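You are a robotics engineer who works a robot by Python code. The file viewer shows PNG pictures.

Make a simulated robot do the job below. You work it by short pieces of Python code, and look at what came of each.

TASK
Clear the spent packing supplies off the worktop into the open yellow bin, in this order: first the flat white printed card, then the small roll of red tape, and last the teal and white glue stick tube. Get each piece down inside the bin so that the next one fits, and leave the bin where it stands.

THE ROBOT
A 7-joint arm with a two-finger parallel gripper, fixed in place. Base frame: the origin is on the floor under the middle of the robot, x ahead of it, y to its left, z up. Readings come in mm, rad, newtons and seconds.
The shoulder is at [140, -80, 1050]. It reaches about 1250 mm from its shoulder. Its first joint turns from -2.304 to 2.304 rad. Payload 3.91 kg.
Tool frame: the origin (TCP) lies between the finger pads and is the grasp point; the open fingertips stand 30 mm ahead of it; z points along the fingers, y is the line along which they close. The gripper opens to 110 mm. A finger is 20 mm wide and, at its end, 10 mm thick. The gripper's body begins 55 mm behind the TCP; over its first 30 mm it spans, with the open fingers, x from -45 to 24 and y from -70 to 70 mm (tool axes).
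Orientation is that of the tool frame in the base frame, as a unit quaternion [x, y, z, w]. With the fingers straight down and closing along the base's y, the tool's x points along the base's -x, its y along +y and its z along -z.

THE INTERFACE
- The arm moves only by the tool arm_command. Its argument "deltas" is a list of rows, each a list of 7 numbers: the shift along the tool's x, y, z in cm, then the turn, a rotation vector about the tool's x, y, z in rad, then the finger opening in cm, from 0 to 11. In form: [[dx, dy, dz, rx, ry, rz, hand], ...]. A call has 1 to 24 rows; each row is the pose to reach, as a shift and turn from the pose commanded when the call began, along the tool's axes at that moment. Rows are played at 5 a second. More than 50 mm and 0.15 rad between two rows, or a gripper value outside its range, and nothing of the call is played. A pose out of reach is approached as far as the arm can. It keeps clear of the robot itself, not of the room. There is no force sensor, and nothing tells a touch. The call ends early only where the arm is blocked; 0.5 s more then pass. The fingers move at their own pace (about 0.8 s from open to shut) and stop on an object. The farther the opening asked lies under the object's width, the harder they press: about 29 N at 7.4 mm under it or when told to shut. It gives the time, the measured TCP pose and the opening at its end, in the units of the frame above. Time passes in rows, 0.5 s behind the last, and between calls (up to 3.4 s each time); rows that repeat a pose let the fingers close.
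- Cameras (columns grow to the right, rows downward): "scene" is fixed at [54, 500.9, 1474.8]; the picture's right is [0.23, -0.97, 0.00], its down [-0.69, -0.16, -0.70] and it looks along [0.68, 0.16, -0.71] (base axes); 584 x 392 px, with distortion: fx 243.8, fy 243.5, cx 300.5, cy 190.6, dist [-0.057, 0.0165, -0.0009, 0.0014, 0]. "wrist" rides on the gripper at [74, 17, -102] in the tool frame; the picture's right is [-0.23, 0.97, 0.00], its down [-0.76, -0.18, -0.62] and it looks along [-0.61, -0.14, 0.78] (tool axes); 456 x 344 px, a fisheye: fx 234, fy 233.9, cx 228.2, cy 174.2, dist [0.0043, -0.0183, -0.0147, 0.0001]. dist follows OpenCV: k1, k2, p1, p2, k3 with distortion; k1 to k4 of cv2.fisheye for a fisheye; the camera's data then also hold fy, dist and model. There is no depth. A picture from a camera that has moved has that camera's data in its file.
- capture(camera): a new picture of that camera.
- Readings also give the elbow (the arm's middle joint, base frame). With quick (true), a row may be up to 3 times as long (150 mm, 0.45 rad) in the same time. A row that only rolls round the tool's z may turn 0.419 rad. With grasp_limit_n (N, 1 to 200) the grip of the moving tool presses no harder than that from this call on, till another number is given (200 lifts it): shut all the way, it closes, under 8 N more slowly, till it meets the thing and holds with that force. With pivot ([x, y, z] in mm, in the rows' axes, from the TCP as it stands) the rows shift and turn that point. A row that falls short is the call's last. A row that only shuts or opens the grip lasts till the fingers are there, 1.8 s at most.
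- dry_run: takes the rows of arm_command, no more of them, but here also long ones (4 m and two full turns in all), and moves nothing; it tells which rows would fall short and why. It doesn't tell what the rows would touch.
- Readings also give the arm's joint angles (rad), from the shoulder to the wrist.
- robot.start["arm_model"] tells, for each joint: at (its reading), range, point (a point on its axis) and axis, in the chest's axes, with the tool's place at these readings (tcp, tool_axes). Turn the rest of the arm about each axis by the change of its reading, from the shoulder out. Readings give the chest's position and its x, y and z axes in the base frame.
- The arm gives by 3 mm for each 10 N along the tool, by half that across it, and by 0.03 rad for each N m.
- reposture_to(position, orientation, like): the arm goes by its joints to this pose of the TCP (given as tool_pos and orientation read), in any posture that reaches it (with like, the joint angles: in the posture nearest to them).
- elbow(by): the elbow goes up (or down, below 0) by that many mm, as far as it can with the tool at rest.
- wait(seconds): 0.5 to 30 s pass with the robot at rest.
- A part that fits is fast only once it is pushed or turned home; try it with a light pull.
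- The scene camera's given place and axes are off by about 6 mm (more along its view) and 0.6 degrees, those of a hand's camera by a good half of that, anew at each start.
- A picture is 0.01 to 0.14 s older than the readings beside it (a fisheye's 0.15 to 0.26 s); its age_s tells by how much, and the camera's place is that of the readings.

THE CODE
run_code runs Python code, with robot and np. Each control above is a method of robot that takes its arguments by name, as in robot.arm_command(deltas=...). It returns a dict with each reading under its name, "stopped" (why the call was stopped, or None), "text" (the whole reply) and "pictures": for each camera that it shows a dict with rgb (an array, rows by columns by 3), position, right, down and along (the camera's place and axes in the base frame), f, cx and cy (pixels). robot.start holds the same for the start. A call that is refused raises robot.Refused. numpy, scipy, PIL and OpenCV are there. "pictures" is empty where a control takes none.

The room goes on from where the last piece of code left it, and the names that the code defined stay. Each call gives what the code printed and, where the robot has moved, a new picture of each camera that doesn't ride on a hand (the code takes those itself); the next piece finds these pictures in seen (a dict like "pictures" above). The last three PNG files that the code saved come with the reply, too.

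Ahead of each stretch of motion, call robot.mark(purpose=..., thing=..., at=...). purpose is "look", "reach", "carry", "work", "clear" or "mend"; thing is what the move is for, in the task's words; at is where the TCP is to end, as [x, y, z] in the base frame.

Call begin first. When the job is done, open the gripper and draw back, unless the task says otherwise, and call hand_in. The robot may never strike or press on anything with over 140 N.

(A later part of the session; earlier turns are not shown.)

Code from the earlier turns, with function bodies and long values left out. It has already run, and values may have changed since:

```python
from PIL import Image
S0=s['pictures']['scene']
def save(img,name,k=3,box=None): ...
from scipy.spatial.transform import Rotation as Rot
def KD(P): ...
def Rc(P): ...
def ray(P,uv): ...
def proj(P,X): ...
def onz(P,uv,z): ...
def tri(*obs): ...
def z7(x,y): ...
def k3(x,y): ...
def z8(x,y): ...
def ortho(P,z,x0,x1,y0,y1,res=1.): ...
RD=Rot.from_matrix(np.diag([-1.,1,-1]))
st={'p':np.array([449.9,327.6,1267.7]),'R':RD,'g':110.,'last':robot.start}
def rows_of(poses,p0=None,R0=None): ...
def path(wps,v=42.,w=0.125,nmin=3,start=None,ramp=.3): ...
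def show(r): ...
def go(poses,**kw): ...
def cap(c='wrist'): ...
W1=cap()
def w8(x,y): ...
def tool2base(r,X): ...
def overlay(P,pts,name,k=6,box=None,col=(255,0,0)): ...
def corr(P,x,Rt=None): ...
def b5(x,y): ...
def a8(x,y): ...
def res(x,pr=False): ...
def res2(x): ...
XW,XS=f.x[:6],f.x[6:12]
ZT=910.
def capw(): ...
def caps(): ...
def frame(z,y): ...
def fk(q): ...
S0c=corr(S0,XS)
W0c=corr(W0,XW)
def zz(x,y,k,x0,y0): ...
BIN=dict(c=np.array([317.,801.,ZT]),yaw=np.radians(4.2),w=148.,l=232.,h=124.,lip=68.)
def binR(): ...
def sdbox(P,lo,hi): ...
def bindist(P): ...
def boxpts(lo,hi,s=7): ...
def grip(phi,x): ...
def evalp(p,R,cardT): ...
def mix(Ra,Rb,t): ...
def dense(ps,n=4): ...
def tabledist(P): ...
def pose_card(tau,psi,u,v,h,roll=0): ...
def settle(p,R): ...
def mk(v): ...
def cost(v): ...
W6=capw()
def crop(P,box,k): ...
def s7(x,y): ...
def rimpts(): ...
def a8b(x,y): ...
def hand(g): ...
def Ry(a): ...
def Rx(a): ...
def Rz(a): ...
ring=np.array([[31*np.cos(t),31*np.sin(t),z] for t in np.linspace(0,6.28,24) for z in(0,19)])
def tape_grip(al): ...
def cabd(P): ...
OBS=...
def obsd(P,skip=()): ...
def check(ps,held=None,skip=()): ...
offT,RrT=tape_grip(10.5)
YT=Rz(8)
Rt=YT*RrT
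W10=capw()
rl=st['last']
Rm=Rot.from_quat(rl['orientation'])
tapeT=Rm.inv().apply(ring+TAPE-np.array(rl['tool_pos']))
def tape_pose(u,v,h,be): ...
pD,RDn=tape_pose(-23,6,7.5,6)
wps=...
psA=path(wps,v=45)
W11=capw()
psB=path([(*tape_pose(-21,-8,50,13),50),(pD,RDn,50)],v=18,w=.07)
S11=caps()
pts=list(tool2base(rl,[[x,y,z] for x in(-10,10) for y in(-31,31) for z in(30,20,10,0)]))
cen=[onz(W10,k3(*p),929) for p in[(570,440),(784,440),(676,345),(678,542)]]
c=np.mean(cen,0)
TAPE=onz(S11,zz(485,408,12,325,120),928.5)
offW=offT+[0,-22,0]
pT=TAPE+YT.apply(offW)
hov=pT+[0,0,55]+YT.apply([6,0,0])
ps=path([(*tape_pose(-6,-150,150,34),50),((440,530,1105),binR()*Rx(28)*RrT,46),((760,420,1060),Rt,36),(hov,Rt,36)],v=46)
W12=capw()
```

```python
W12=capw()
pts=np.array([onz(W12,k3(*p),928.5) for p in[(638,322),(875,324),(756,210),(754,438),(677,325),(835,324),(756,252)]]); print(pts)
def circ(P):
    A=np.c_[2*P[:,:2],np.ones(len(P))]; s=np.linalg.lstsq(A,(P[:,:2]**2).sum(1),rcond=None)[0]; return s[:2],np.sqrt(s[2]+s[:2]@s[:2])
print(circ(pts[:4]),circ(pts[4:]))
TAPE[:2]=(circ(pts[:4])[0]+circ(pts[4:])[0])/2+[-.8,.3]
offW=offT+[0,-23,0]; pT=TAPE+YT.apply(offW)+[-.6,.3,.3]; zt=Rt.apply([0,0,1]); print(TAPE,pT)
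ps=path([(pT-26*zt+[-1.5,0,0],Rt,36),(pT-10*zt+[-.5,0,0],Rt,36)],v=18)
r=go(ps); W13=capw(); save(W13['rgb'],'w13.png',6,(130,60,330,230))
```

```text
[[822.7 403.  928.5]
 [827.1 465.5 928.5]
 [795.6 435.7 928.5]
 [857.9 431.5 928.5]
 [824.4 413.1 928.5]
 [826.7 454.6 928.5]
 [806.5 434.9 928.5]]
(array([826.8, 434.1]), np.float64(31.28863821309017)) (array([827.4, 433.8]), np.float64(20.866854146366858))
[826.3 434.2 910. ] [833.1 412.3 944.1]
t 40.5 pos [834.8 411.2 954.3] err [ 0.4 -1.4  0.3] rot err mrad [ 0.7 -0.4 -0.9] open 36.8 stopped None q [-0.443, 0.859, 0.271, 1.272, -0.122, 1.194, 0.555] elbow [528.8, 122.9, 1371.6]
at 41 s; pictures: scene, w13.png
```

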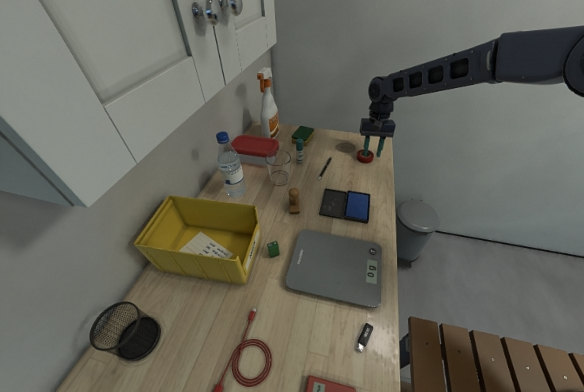

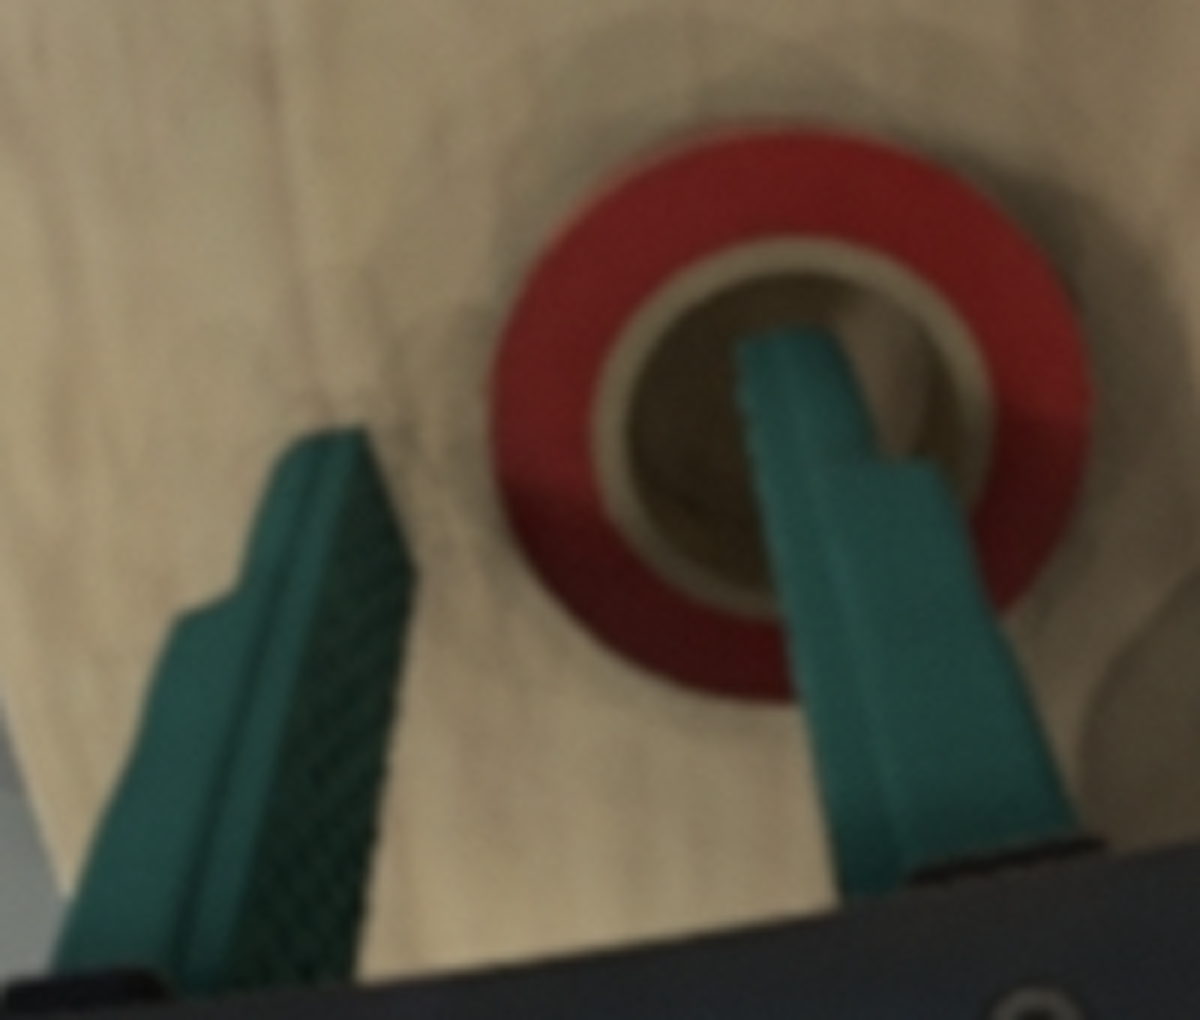

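```python
pT2=pT+[0,.8,-1.]
ps=[(pT2-4*zt,Rt,36),(pT2,Rt,36),(pT2,Rt,0)]
r=go(ps); rg=r; W14=capw()
robot.mark(purpose='carry',thing='small roll of red tape',at=[305,795,955])
if r['opening']>10:
    r=go(path([(pT2+[-4,0,40],Rt,0)],v=20))
W15=capw(); Image.fromarray(np.hstack([crop(W14,(150,60,330,230),4),crop(W15,(150,60,330,230),4)])).save('a.png')
```

```text
t 42.0 pos [833.  412.6 942.7] err [-0.1 -0.5 -0.4] rot err mrad [ 0.6  1.6 -0.9] open 15.6 stopped None q [-0.445, 0.869, 0.267, 1.278, -0.124, 1.18, 0.557] elbow [534.9, 119.0, 1362.5]
t 43.4 pos [828.8 412.8 982. ] err [-0.3 -0.3 -1.1] rot err mrad [ 0.6  1.6 -0.9] open 15.6 stopped None q [-0.445, 0.827, 0.271, 1.271, -0.113, 1.227, 0.559] elbow [519.8, 114.4, 1385.6]
at 43 s; pictures: scene, a.png
```

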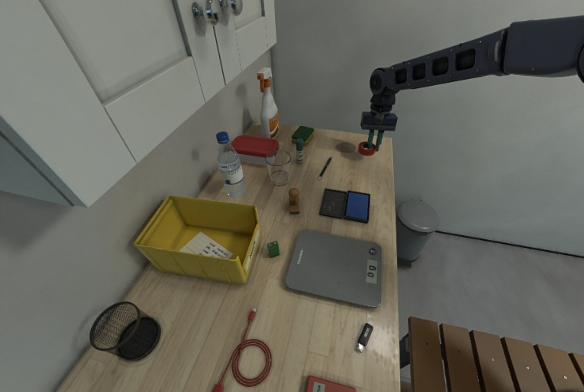

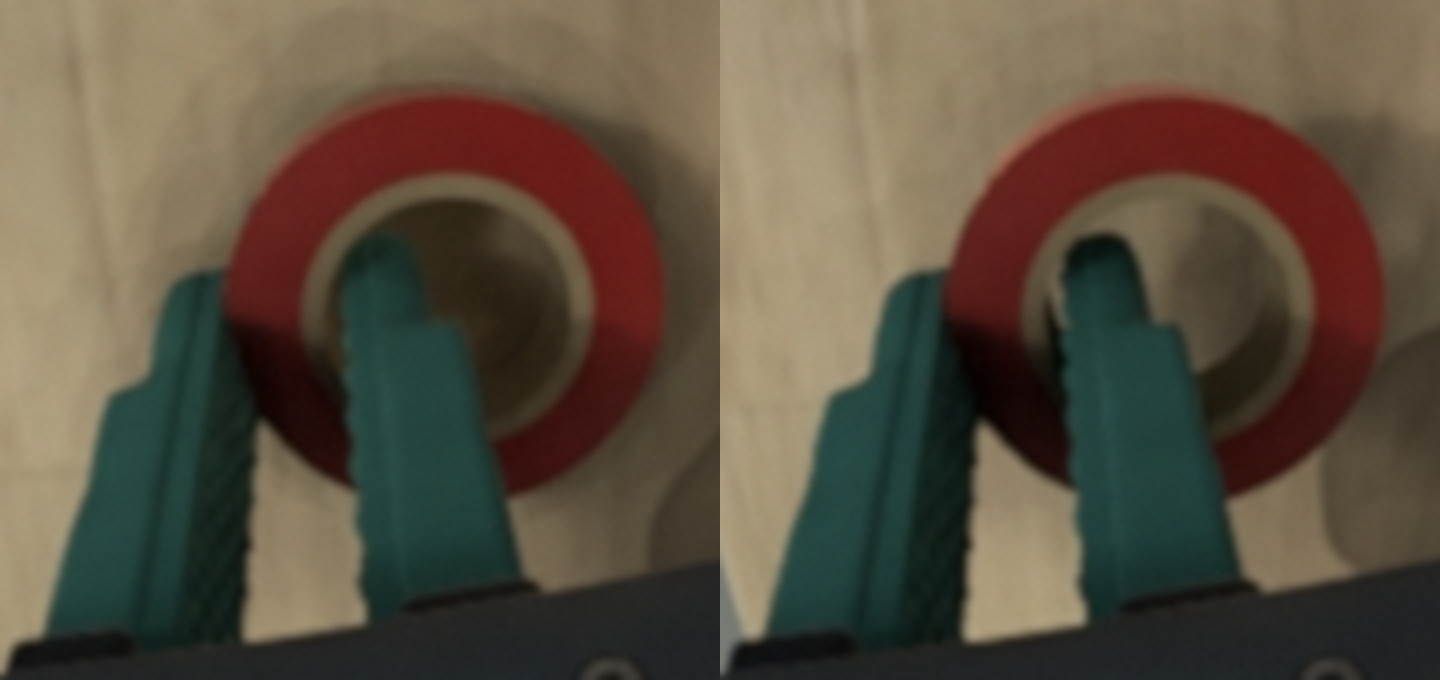

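```python
print([binR().inv().apply(onz(W11,k3(*p),1031)-BIN['c']) for p in[(203,322),(186,275),(1131,93),(1145,522),(690,95)]])
BIN.update(l=236.)
def bindist(P):
    Q=binR().inv().apply(P-BIN['c']); w,l,h=BIN['w']/2,BIN['l']/2,BIN['h']
    B=[((-w,-l,-50),(-w+4,l,h)),((w-4,-l,-50),(w,l,h)),((-w,l-20,-50),(w,l+40,h)),((-w,-l,-50),(w,-l+8,BIN['lip'])),((-w,-l,-50),(-w+15,-l+5,h)),((w-15,-l,-50),(w,-l+5,h))]
    return np.min([sdbox(Q,*b) for b in B],0)
pts=np.array([onz(W14,zz(x,y,4,150,60),928.5) for x,y in[(226,300),(665,295),(445,97),(600,440)]]); c,rad=circ(pts); print(c,rad)
TAPE[:2]=c; Rm=Rot.from_quat(rg['orientation']); tapeT=Rm.inv().apply(ring+TAPE-np.array(rg['tool_pos'])); offM=YT.inv().apply(np.array(rg['tool_pos'])-TAPE); print(offM)
pD,RDn=tape_pose(-23,30,7.5,6)
wps=[((770,418,1045),Rt,0),((440,525,1105),binR()*Rx(28)*RrT,0),(*tape_pose(-5,-130,160,34),0),(*tape_pose(-12,-18,108,28),0)]
psA=path(wps,v=38); check(psA,tapeT)
robot.mark(purpose='carry',thing='small roll of red tape',at=pD.round().tolist())
r=go(psA); W16=capw(); overlay(W16,rimpts(),'w16.png',3)
psB=path([(*tape_pose(-21,16,54,14),0),(pD,RDn,0)],v=18,w=.07); check(psB,tapeT)
```

```text
[array([ -64.7, -120.7,  121. ]), array([ -73.1, -121. ,  121. ]), array([-73.7, 124.4, 121. ]), array([ 80.5, 123.2, 121. ]), array([-76.1, -31.6, 121. ])]
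[825.3 435.5] 31.750607590095534
[  4.4 -23.7  32.7]
n 21 bin/hand, bin/all, table, cabinet [25.5 25.5 47.5 36.8] other ('battery', 86) | every row is in reach
t 48.3 pos [ 321.4  747.8 1038.8] err [-0.4 -0.4  0.1] rot err mrad [-1.3  2.6  2.7] open 15.6 stopped None q [-1.002, 0.627, 0.384, 1.597, 0.236, 0.581, 0.967] elbow [315.4, 224.6, 1465.8]
n 9 bin/hand, bin/all, table, cabinet [17.8 17.8  8.1 32.7] other ('battery', 76) | every row is in reach
at 48 s; pictures: scene, w16.png
```

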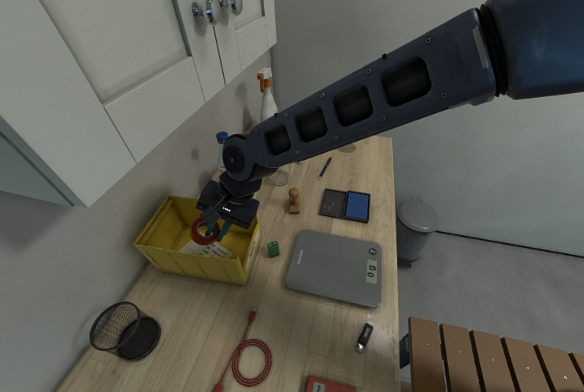

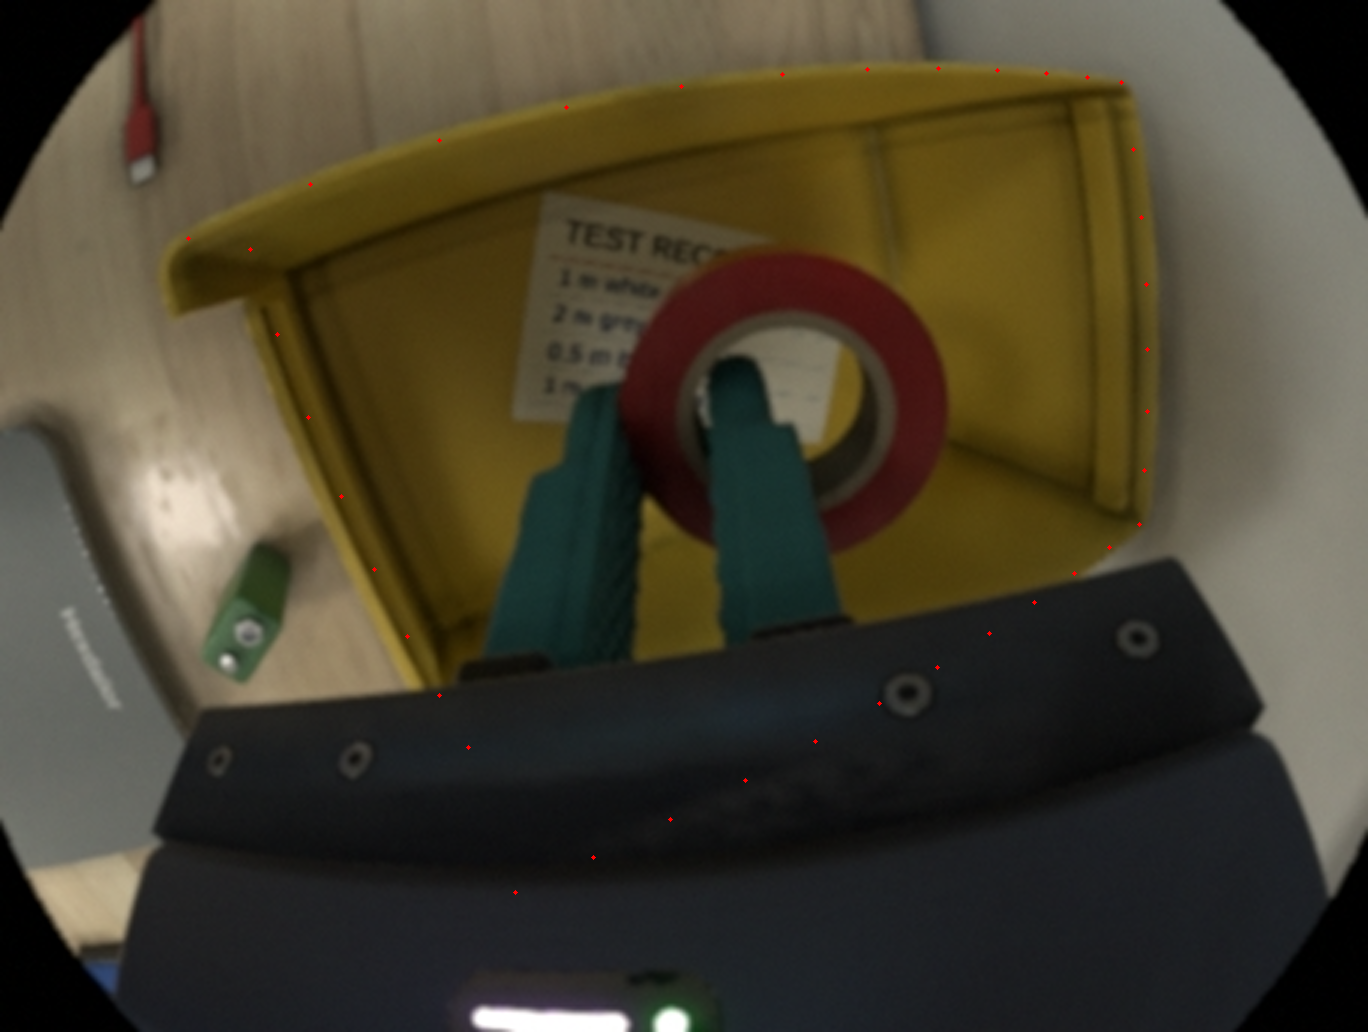

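```python
pD,RDn=tape_pose(-24,30,8.5,6)
psB=path([(*tape_pose(-21,16,54,14),0),(pD,RDn,0)],v=17,w=.065); check(psB,tapeT)
r=go(psB); W17=capw(); save(W17['rgb'],'w17.png',3); S17=caps(); save(S17['rgb'],'s17.png',7,(120,150,340,300))
```

```text
n 9 bin/hand, bin/all, table, cabinet [18.8 17.   9.1 32.7] other ('battery', 76) | every row is in reach
t 50.4 pos [304.1 803.6 952.2] err [-0.6 -0.6  0.7] rot err mrad [ 2.4 -3.1  1.6] open 15.6 stopped None q [-1.232, 0.864, 0.192, 1.255, 0.072, 0.988, 1.215] elbow [279.8, 337.2, 1369.1]
at 50 s; pictures: scene, w17.png, s17.png
```

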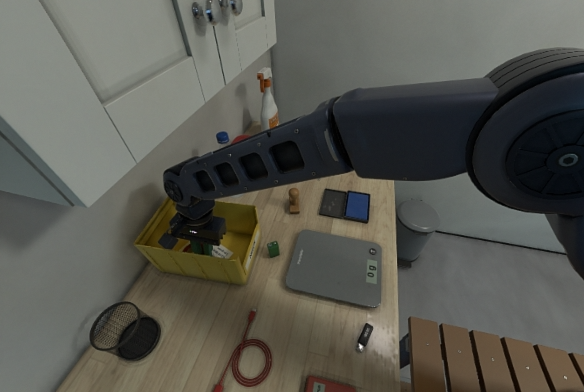

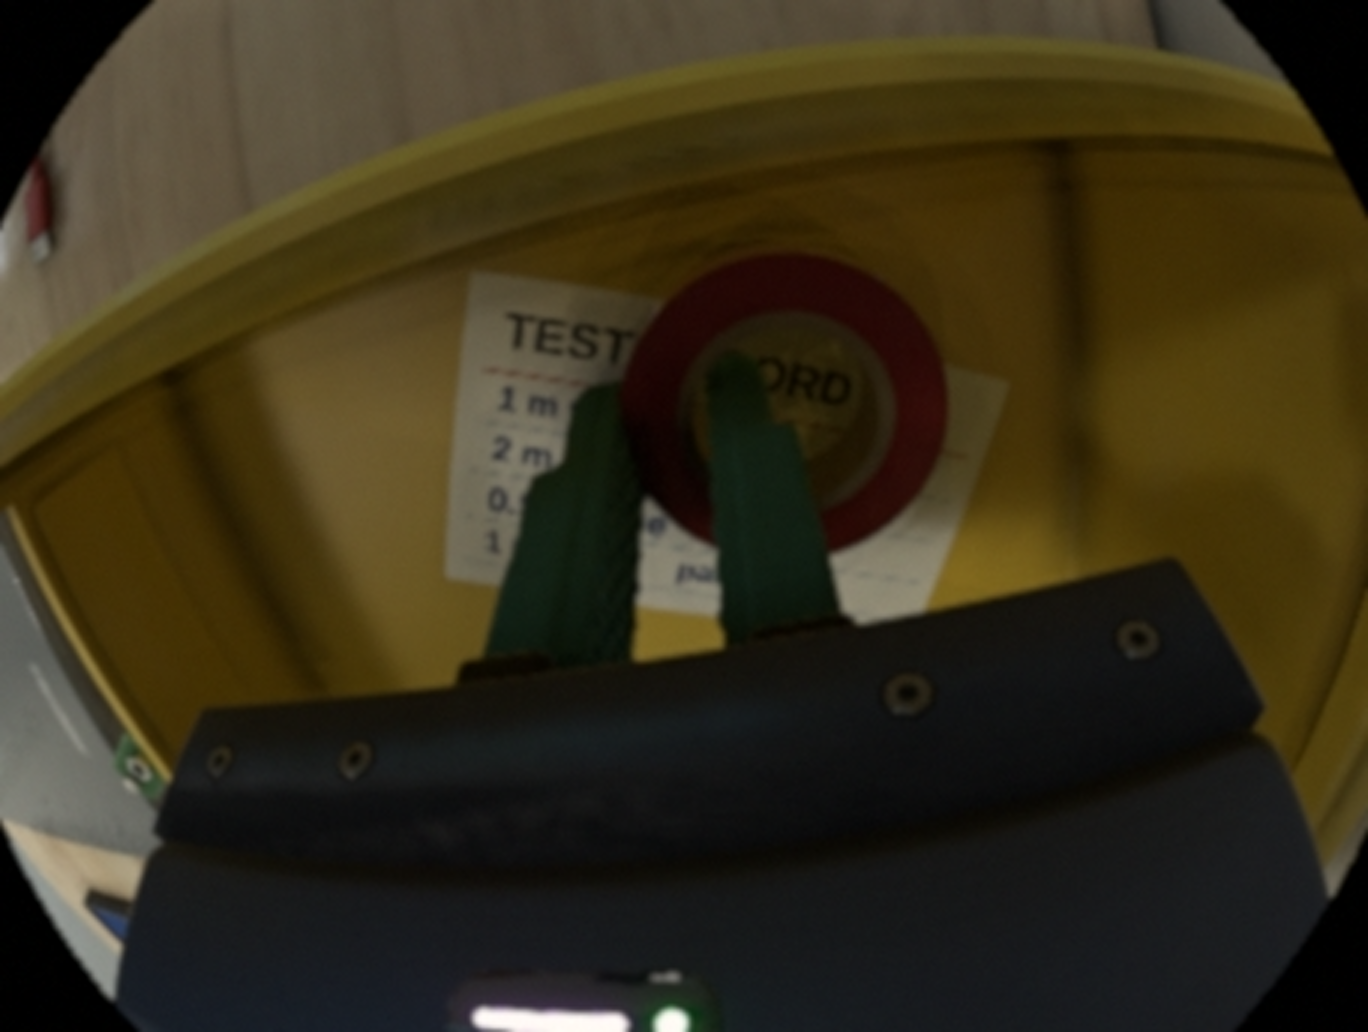

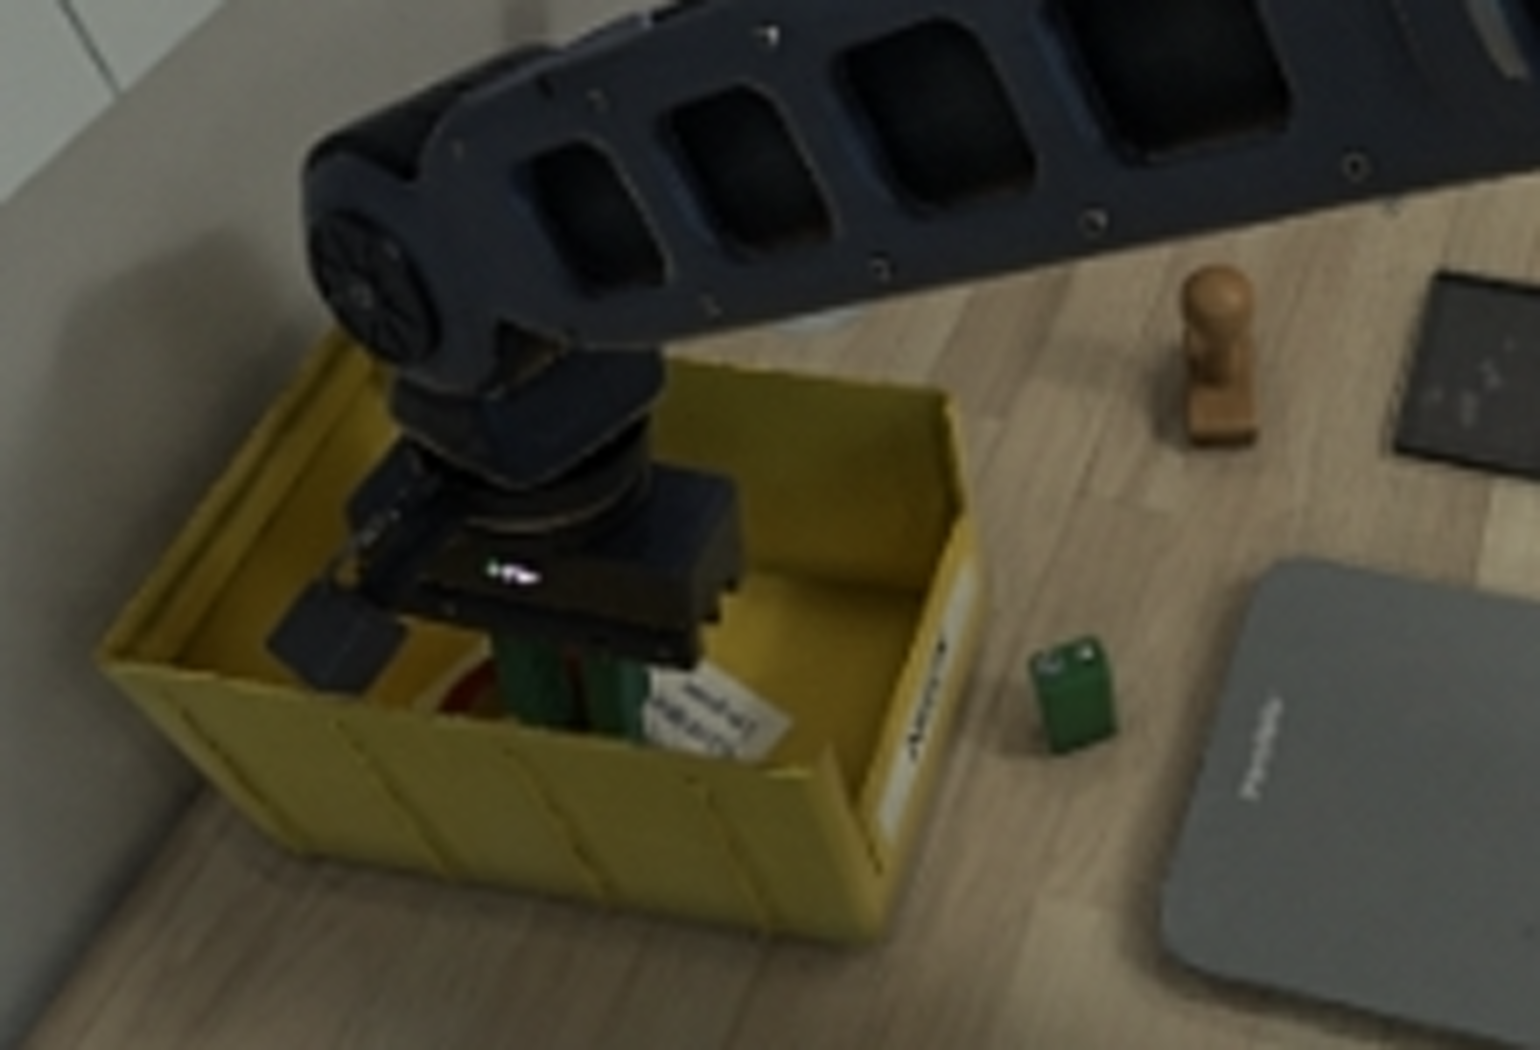

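```python
robot.mark(purpose='clear',thing='small roll of red tape',at=[322,748,1039])
zt=RDn.apply([0,0,1])
ps=[(pD,RDn,34)]+path([(pD-24*zt,RDn,34),(*tape_pose(-19,14,60,14),34),(*tape_pose(-12,-18,108,28),34)],v=18,w=.07,start=(pD,RDn,34)); check(ps)
r=go(ps); W18=capw(); save(W18['rgb'],'w18.png',3); S18=caps(); save(S18['rgb'],'s18.png',7,(120,150,340,300))
```

```text
n 11 bin/hand, bin/all, table, cabinet [18.8 18.8  7.4 33.2] other ('battery', 77) | every row is in reach
t 53.6 pos [ 321.5  747.  1038.3] err [-0.3 -1.2 -0.4] rot err mrad [ 2.8 -1.   1.3] open 33.8 stopped None q [-0.99, 0.627, 0.405, 1.604, 0.216, 0.571, 0.981] elbow [319.9, 222.8, 1459.7]
at 54 s; pictures: scene, w18.png, s18.png
```

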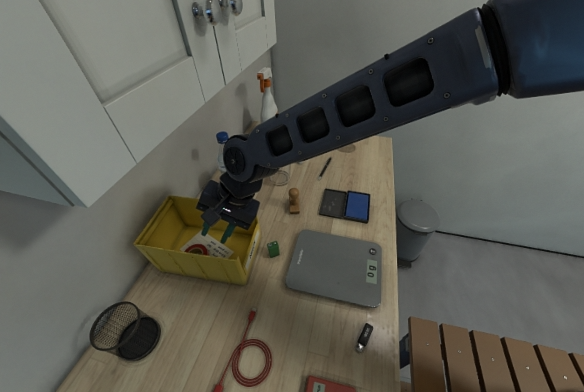

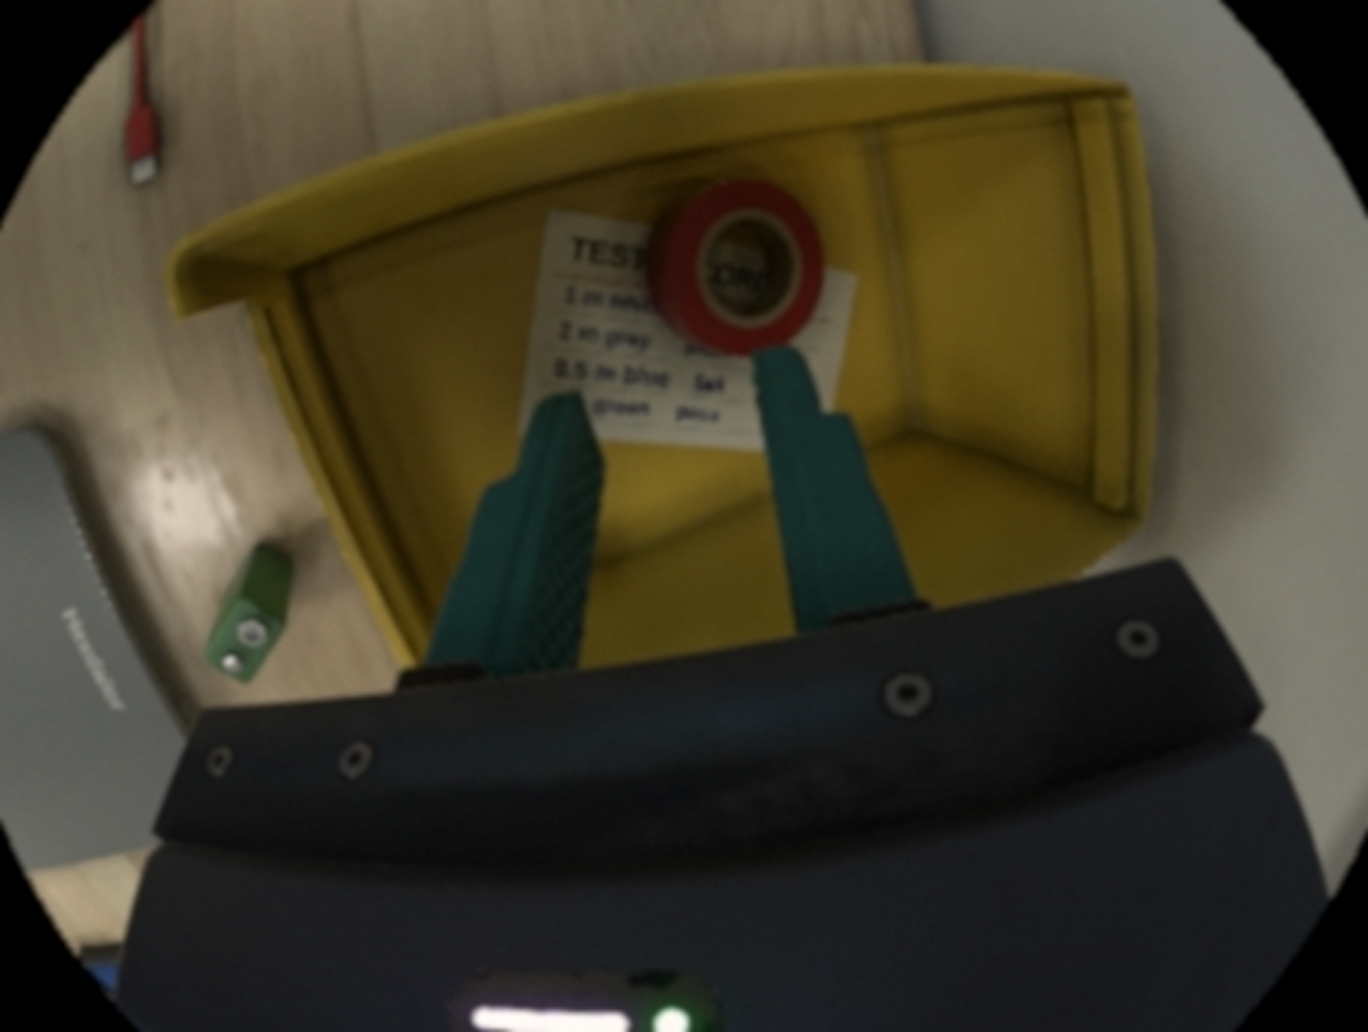

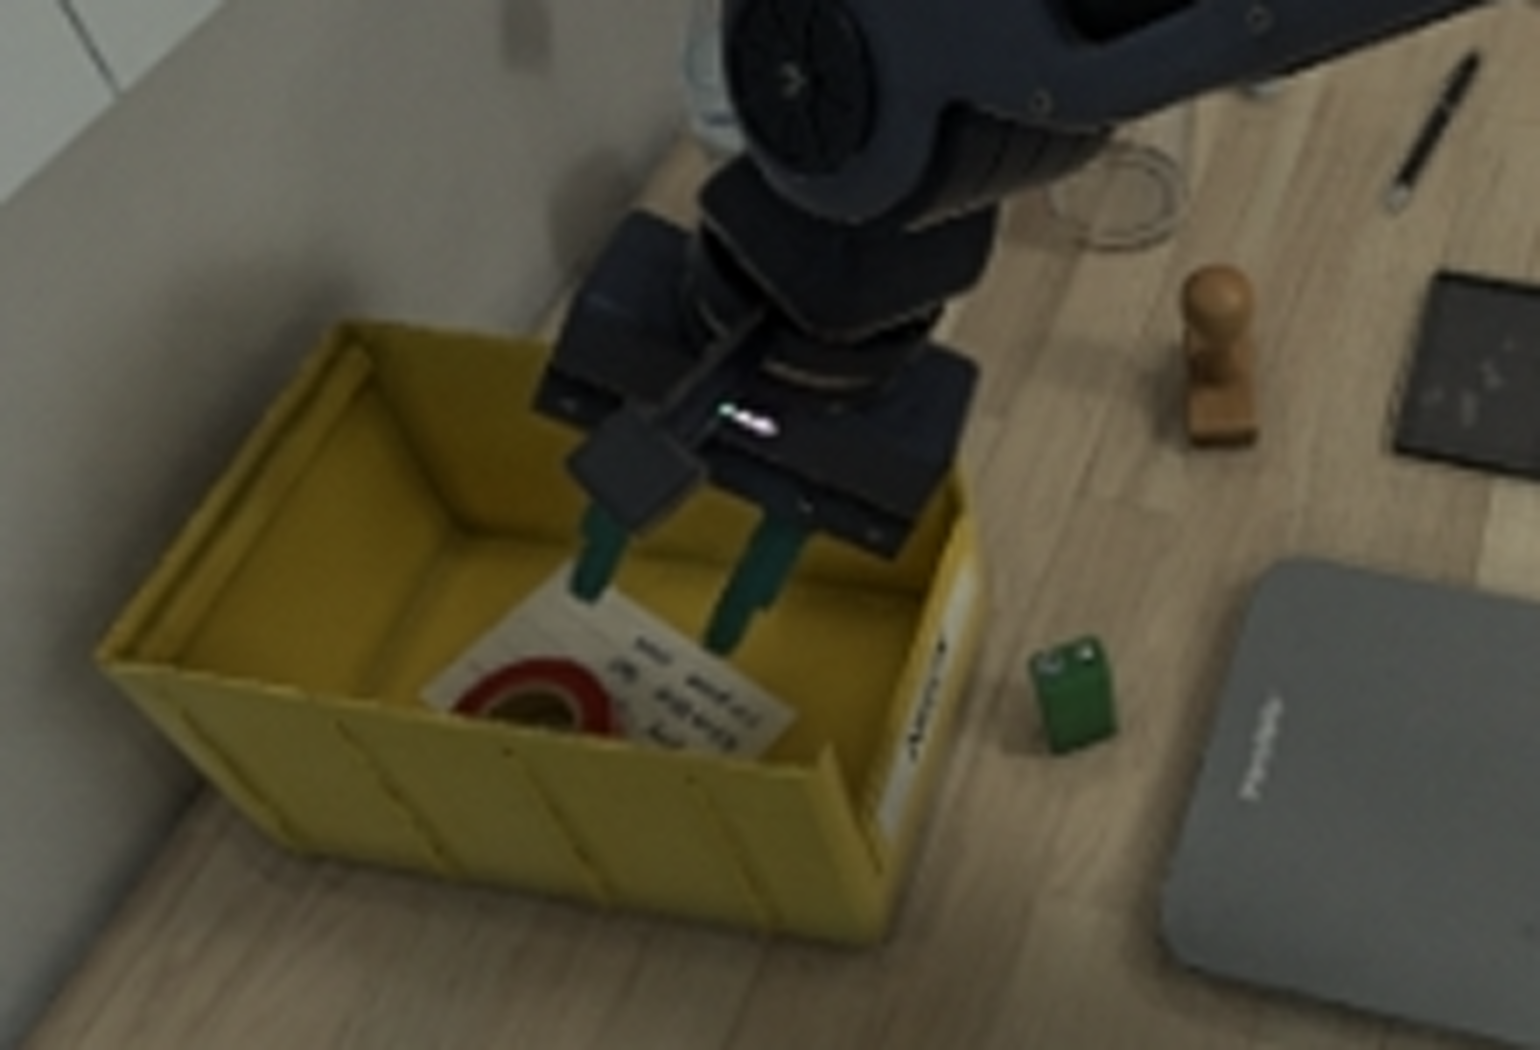

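```python
tp=onz(W18,k3(748,268),931.5); print('tape',binR().inv().apply(tp-BIN['c']))
W1c=corr(W1,XW)
Image.fromarray(np.hstack([crop(S0,(285,130,315,170),20),crop(W1,(426,90,456,130),20)])).save('a.png')
for z in(985,995,1005): print(z,onz(S0c,z7(699,279),z))
print('base',onz(S0c,z7(701,438),ZT),onz(W1c,k3(1330,325),ZT),'near rim',onz(S0c,z7(701,449),ZT))
print('top',tri((S0c,z7(699,279)),(W0c,w8(1238,880))),tri((S0c,z7(699,279)),(W6,k3(2,690))))
print('glass',onz(S0c,z7(555,548),ZT+8),tri((S0c,z7(547,404)),(W6,k3(88,622))))
```

```text
tape [-25.6  28.6  21.5]
985 [775.  674.5 985. ]
995 [760.4 671.  995. ]
1005 [ 745.7  667.4 1005. ]
base [740.3 665.  910. ] [743.4 675.1 910. ] near rim [731.4 662.8 910. ]
top (array([ 734.5,  664.1, 1010.8]), [1.7, 1.7]) (array([ 751.2,  665.9, 1001.5]), [2.8, 2.8])
glass [631.6 711.3 918. ] (array([ 639.2,  710. , 1000.7]), [2.3, 2.3])
at 54 s; pictures: a.png
```

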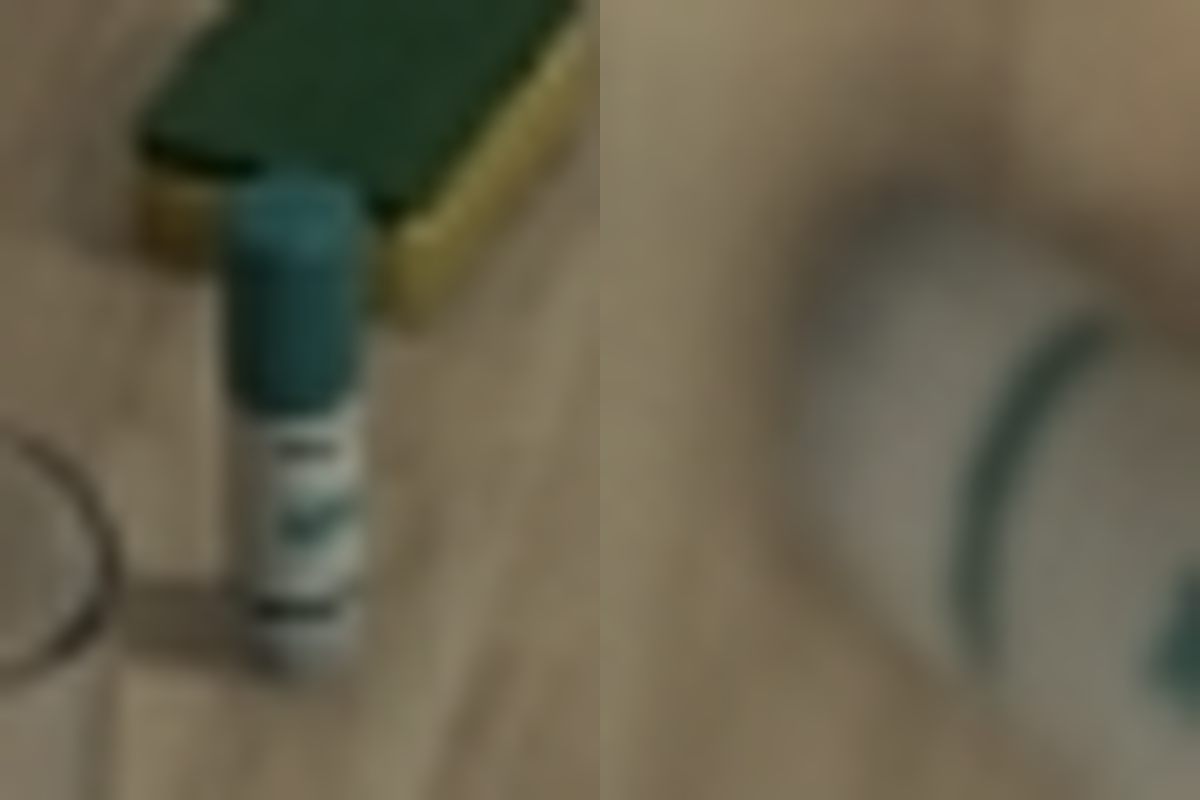

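```python
GL=np.array([742.5,666,ZT]); OBS['glass']=(637,711,43,1005); OBS['glue']=(742.5,666,13,1008); OBS['pen']=(730,568,15,922); OBS['pen2']=(700,573,15,922); OBS['pen3']=(760,563,15,922); OBS['pen4']=(785,558,15,922); OBS['pen5']=(672,578,15,922)
stick=np.array([[12.3*np.cos(t),12.3*np.sin(t),z] for t in np.linspace(0,6.28,12) for z in np.linspace(0,97,8)])
def glue_grip(p,az,hg=46,dep=15):
    p,az=np.radians([p,az]); f=np.array([np.sin(az),np.cos(az),0]); z=f*np.cos(p)-np.array([0,0,np.sin(p)]); x=f*np.sin(p)+np.array([0,0,np.cos(p)])
    R=Rot.from_matrix(np.c_[x,np.cross(z,x),z]); return GL+[0,0,hg]-dep*z,R
def tapedist(P):
    a=np.hypot(P[:,0]-tp[0],P[:,1]-tp[1])-31.5; b=P[:,2]-932; return np.hypot(np.maximum(a,0),np.maximum(b,0))+np.minimum(np.maximum(a,b),0)
def glue_pose(sT,u,v,h,al,be,ga=0):
    R=binR()*Rz(ga)*Rx(be)*Ry(al)*RD; p=BIN['c']+binR().apply([u,v,0]); p[2]=ZT+3+h-R.apply(sT)[:,2].min(); return p,R
H=hand(36)
for pit in (22,28,34):
    pg,Rg=glue_grip(pit,8); sT=Rg.inv().apply(stick+GL-pg); h=pg+Rg.apply(hand(56))
    print('pitch',pit,'table',tabledist(h).min().round(),obsd(h,('glue',)),robot.dry_run(deltas=rows_of([(pg,Rg,56)]))['text'])
    out=[]
    for al in (0,4,8):
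      for be in (0,5):
        for u in (-4,-9,-14):
          for v in (-20,-27,-34):
            p,R=glue_pose(sT,u,v,5,al,be); h=p+R.apply(H); s=p+R.apply(sT)
            c=(bindist(h).min(),bindist(s).min(),tapedist(np.vstack([h,s])).min())
            out.append((round(min(c[0],c[1]+6,c[2]+10),1),al,be,u,v,np.round(c).tolist(),round(s[:,2].mean()-925)))
    for o in sorted(out)[::-1][:4]: print('   ',o)
```

```text
pitch 22 table 30.0 ('pen5', 19) every row is in reach
    (np.float64(15.3), 8, 5, -9, -20, [17.0, 11.0, 5.0], 28)
    (np.float64(15.2), 8, 5, -4, -20, [15.0, 16.0, 6.0], 28)
    (np.float64(15.2), 8, 0, -9, -34, [15.0, 11.0, 5.0], 27)
    (np.float64(14.9), 4, 5, -9, -34, [15.0, 11.0, 5.0], 25)
pitch 28 table 30.0 ('pen5', 27) every row is in reach
    (np.float64(18.4), 8, 5, -9, -20, [18.0, 13.0, 9.0], 31)
    (np.float64(17.9), 4, 5, -9, -27, [18.0, 12.0, 8.0], 29)
    (np.float64(17.5), 4, 5, -4, -20, [19.0, 17.0, 8.0], 29)
    (np.float64(17.4), 8, 0, -4, -27, [18.0, 18.0, 7.0], 31)
pitch 34 table 29.0 ('glass', 27) every row is in reach
    (np.float64(20.7), 4, 5, -4, -20, [21.0, 19.0, 11.0], 32)
    (np.float64(20.4), 4, 5, -9, -20, [24.0, 14.0, 10.0], 32)
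    (np.float64(20.2), 4, 5, -9, -27, [20.0, 14.0, 11.0], 32)
    (np.float64(19.7), 8, 5, -9, -20, [20.0, 15.0, 12.0], 34)
at 54 s; pictures: scene
```

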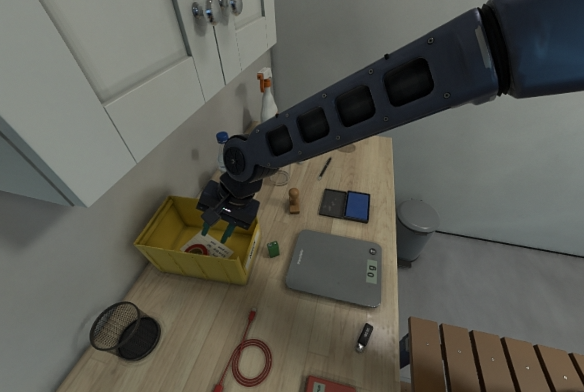

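```python
pg,Rg=glue_grip(34,8); zt=Rg.apply([0,0,1]); pre=pg-52*zt
pE,RE=tape_pose(-5,-130,160,34)
ps=path([(pE,RE,36),((470,545,1110),mix(RE,Rg,.38),46),((680,560,1050),mix(RE,Rg,.88),56),(pre,Rg,56)],v=40,w=.135); check(ps)
print(pg,pre)
```

```text
n 20 bin/hand, bin/all, table, cabinet [30.5 30.5 58.4 38.5] other ('glue', 25) | every row is in reach
[740.8 653.7 964.4] [734.8 611.  993.5]
at 54 s; pictures: scene
```

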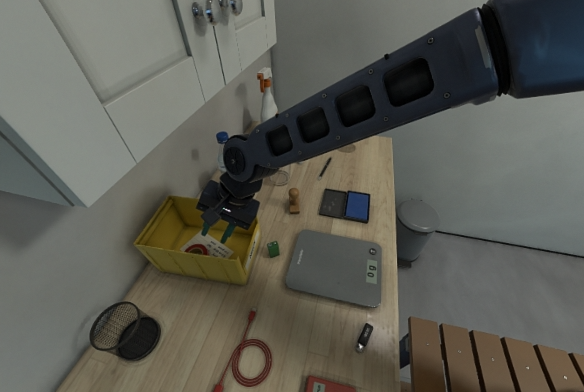

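```python
robot.mark(purpose='reach',thing='teal and white glue stick tube',at=pg.round().tolist())
r=go(ps); W19=capw(); overlay(W19,stick+GL,'w19.png',3); S19=caps(); save(S19['rgb'],'s19.png',7,(200,100,420,250))
```

```text
t 58.2 pos [733.6 610.  993.9] err [-1.2 -1.   0.4] rot err mrad [-0.  -0.8 -3.6] open 55.7 stopped None q [-0.293, 0.822, 0.661, 1.641, 1.293, 0.206, 1.094] elbow [532.4, 68.8, 1391.4]
at 58 s; pictures: scene, w19.png, s19.png
```

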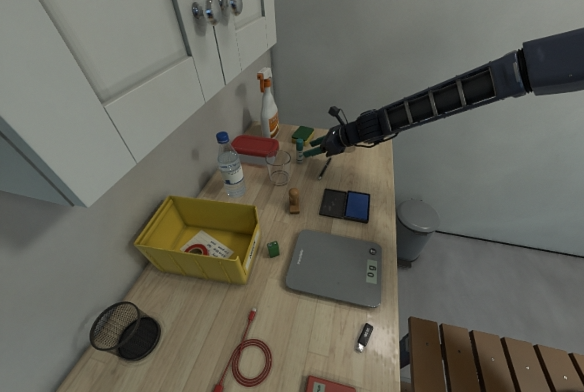

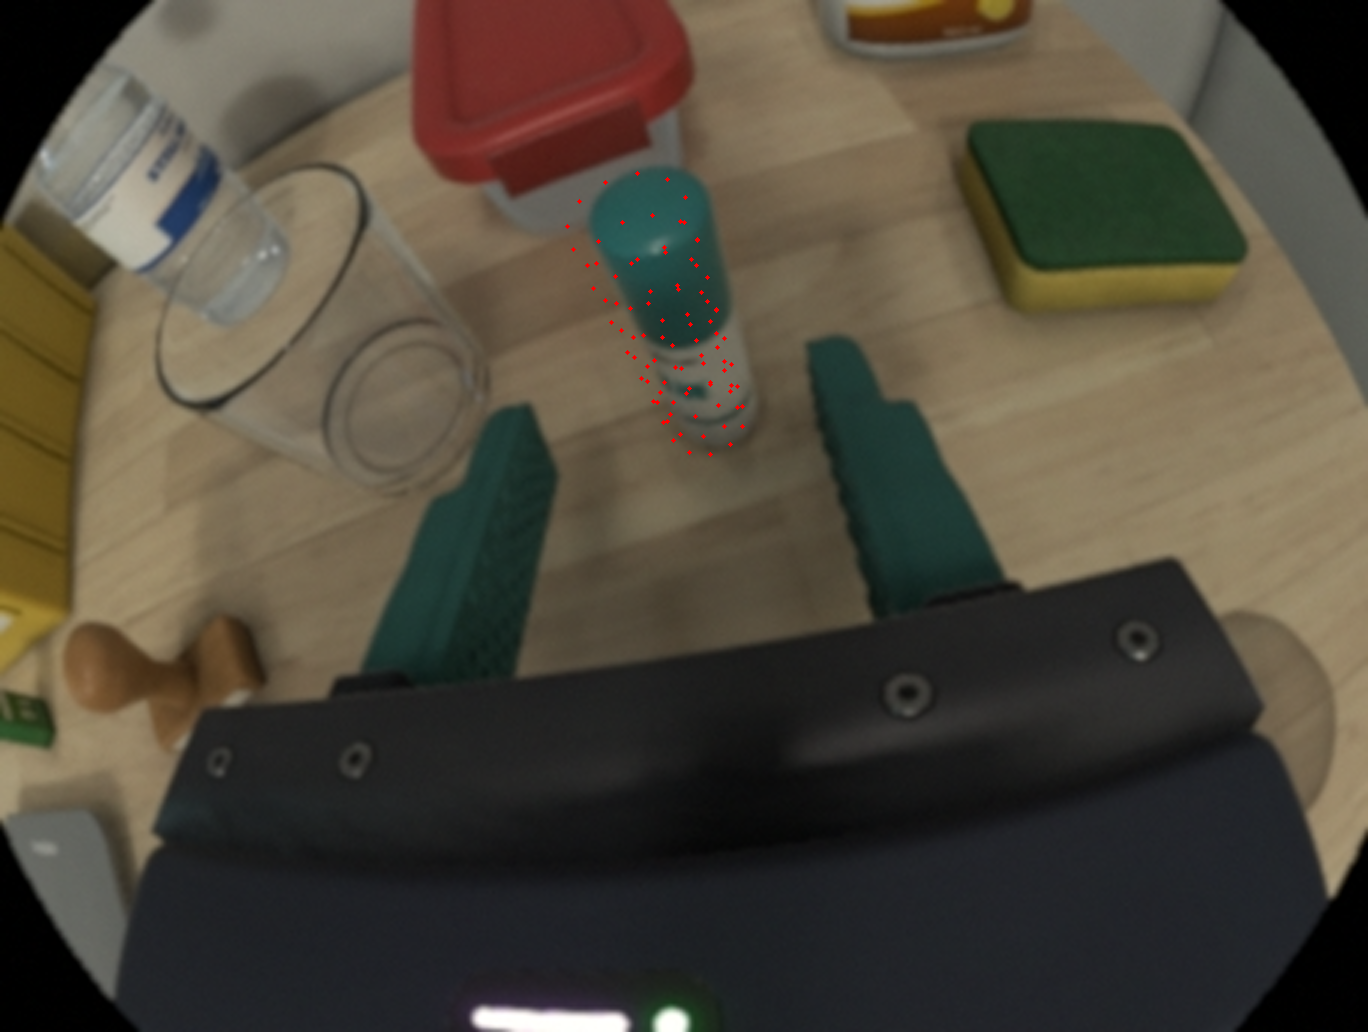

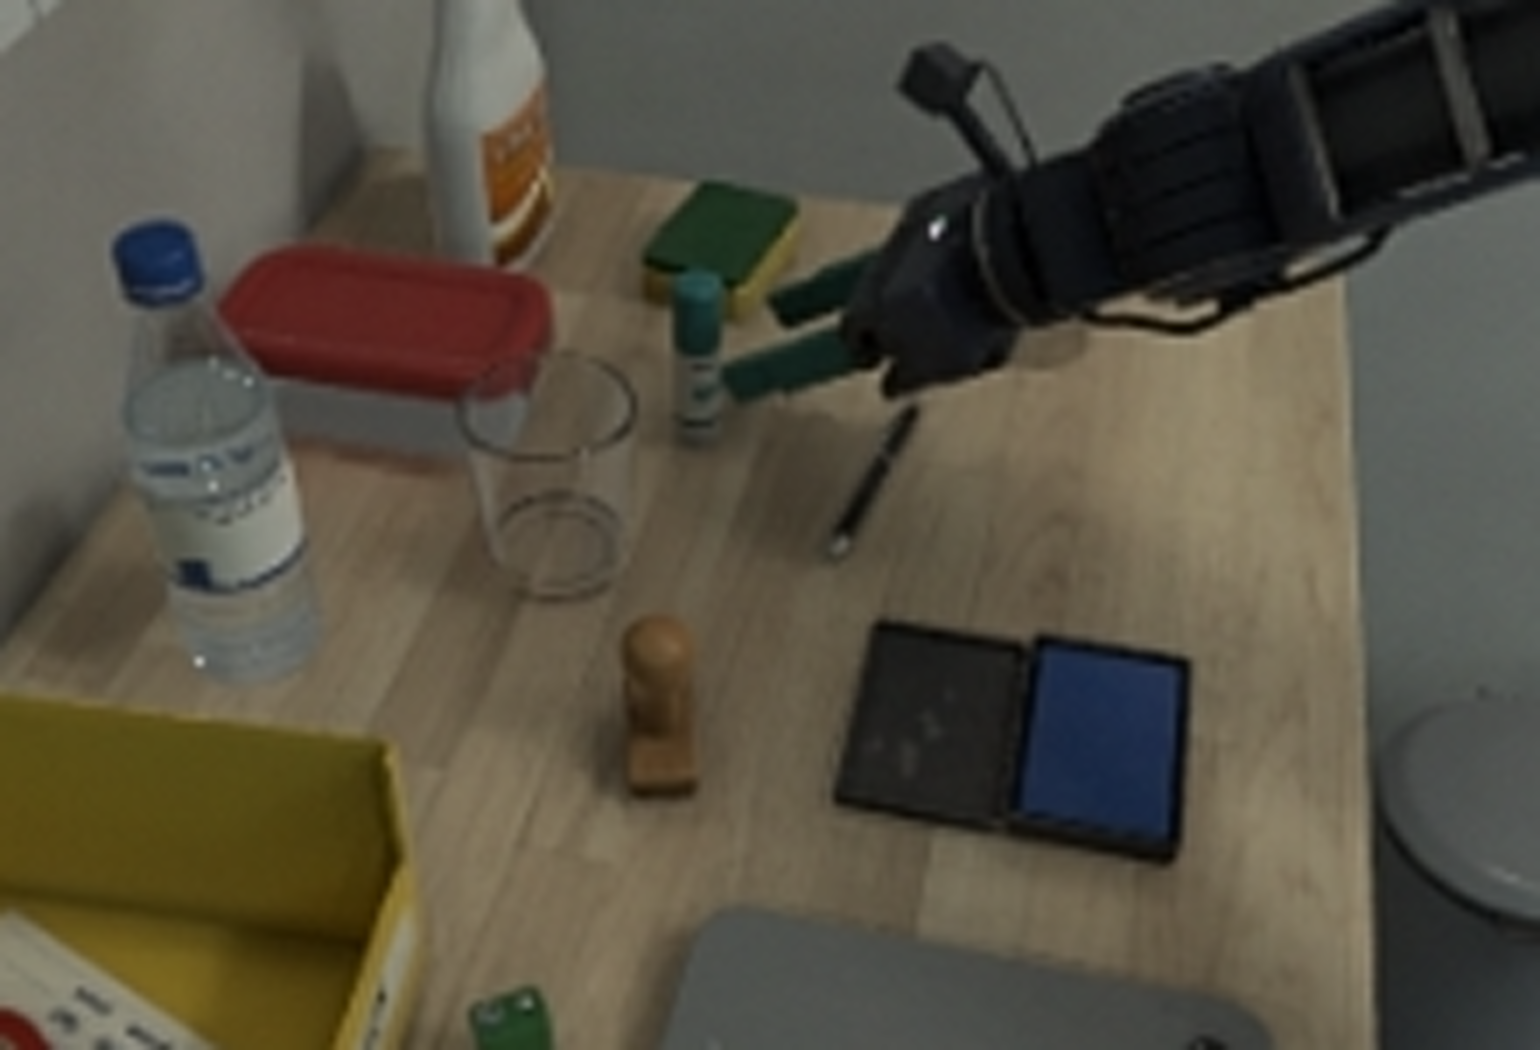

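```python
W19=capw()
X,e=tri((W19,k3(650,212)),(S0c,z7(699,279))); print('top',X,e,'base',onz(W19,k3(722,449),ZT),'cap width',np.linalg.norm(onz(W19,k3(590,222),X[2]-3)-onz(W19,k3(711,203),X[2]-3)))
GL[:2]=X[:2]+[0,0]; assert np.linalg.norm(GL[:2]-[746,667])<6
pg,Rg=glue_grip(34,8,hg=45,dep=13); pg=pg+[.8,.8,0]; print(pg)
ps=path([(pg-26*zt,Rg,56),(pg,Rg,50)],v=18); check(ps,skip=('glue',))
r=go(ps+[(pg,Rg,0)]); rg=r; W20=capw(); overlay(W20,stick+GL,'w20.png',3); S20=caps(); save(S20['rgb'],'s20.png',12,(260,110,360,190))
```

```text
top [ 747.3  667.8 1004. ] [0.1, 0.1] base [744.6 654.1 910. ] cap width 25.922592270323488
[746.6 658.  962.3]
n 6 bin/hand, bin/all, table, cabinet [266.1 266.1  27.2 196.2] other ('glass', 33) | every row is in reach
t 60.7 pos [746.2 657.3 961.8] err [-0.4 -0.7 -0.5] rot err mrad [-0.6  1.  -0.9] open 23.6 stopped None q [-0.393, 0.902, 0.593, 1.52, 1.251, 0.213, 1.152] elbow [542.6, 111.6, 1354.8]
at 61 s; pictures: scene, w20.png, s20.png
```

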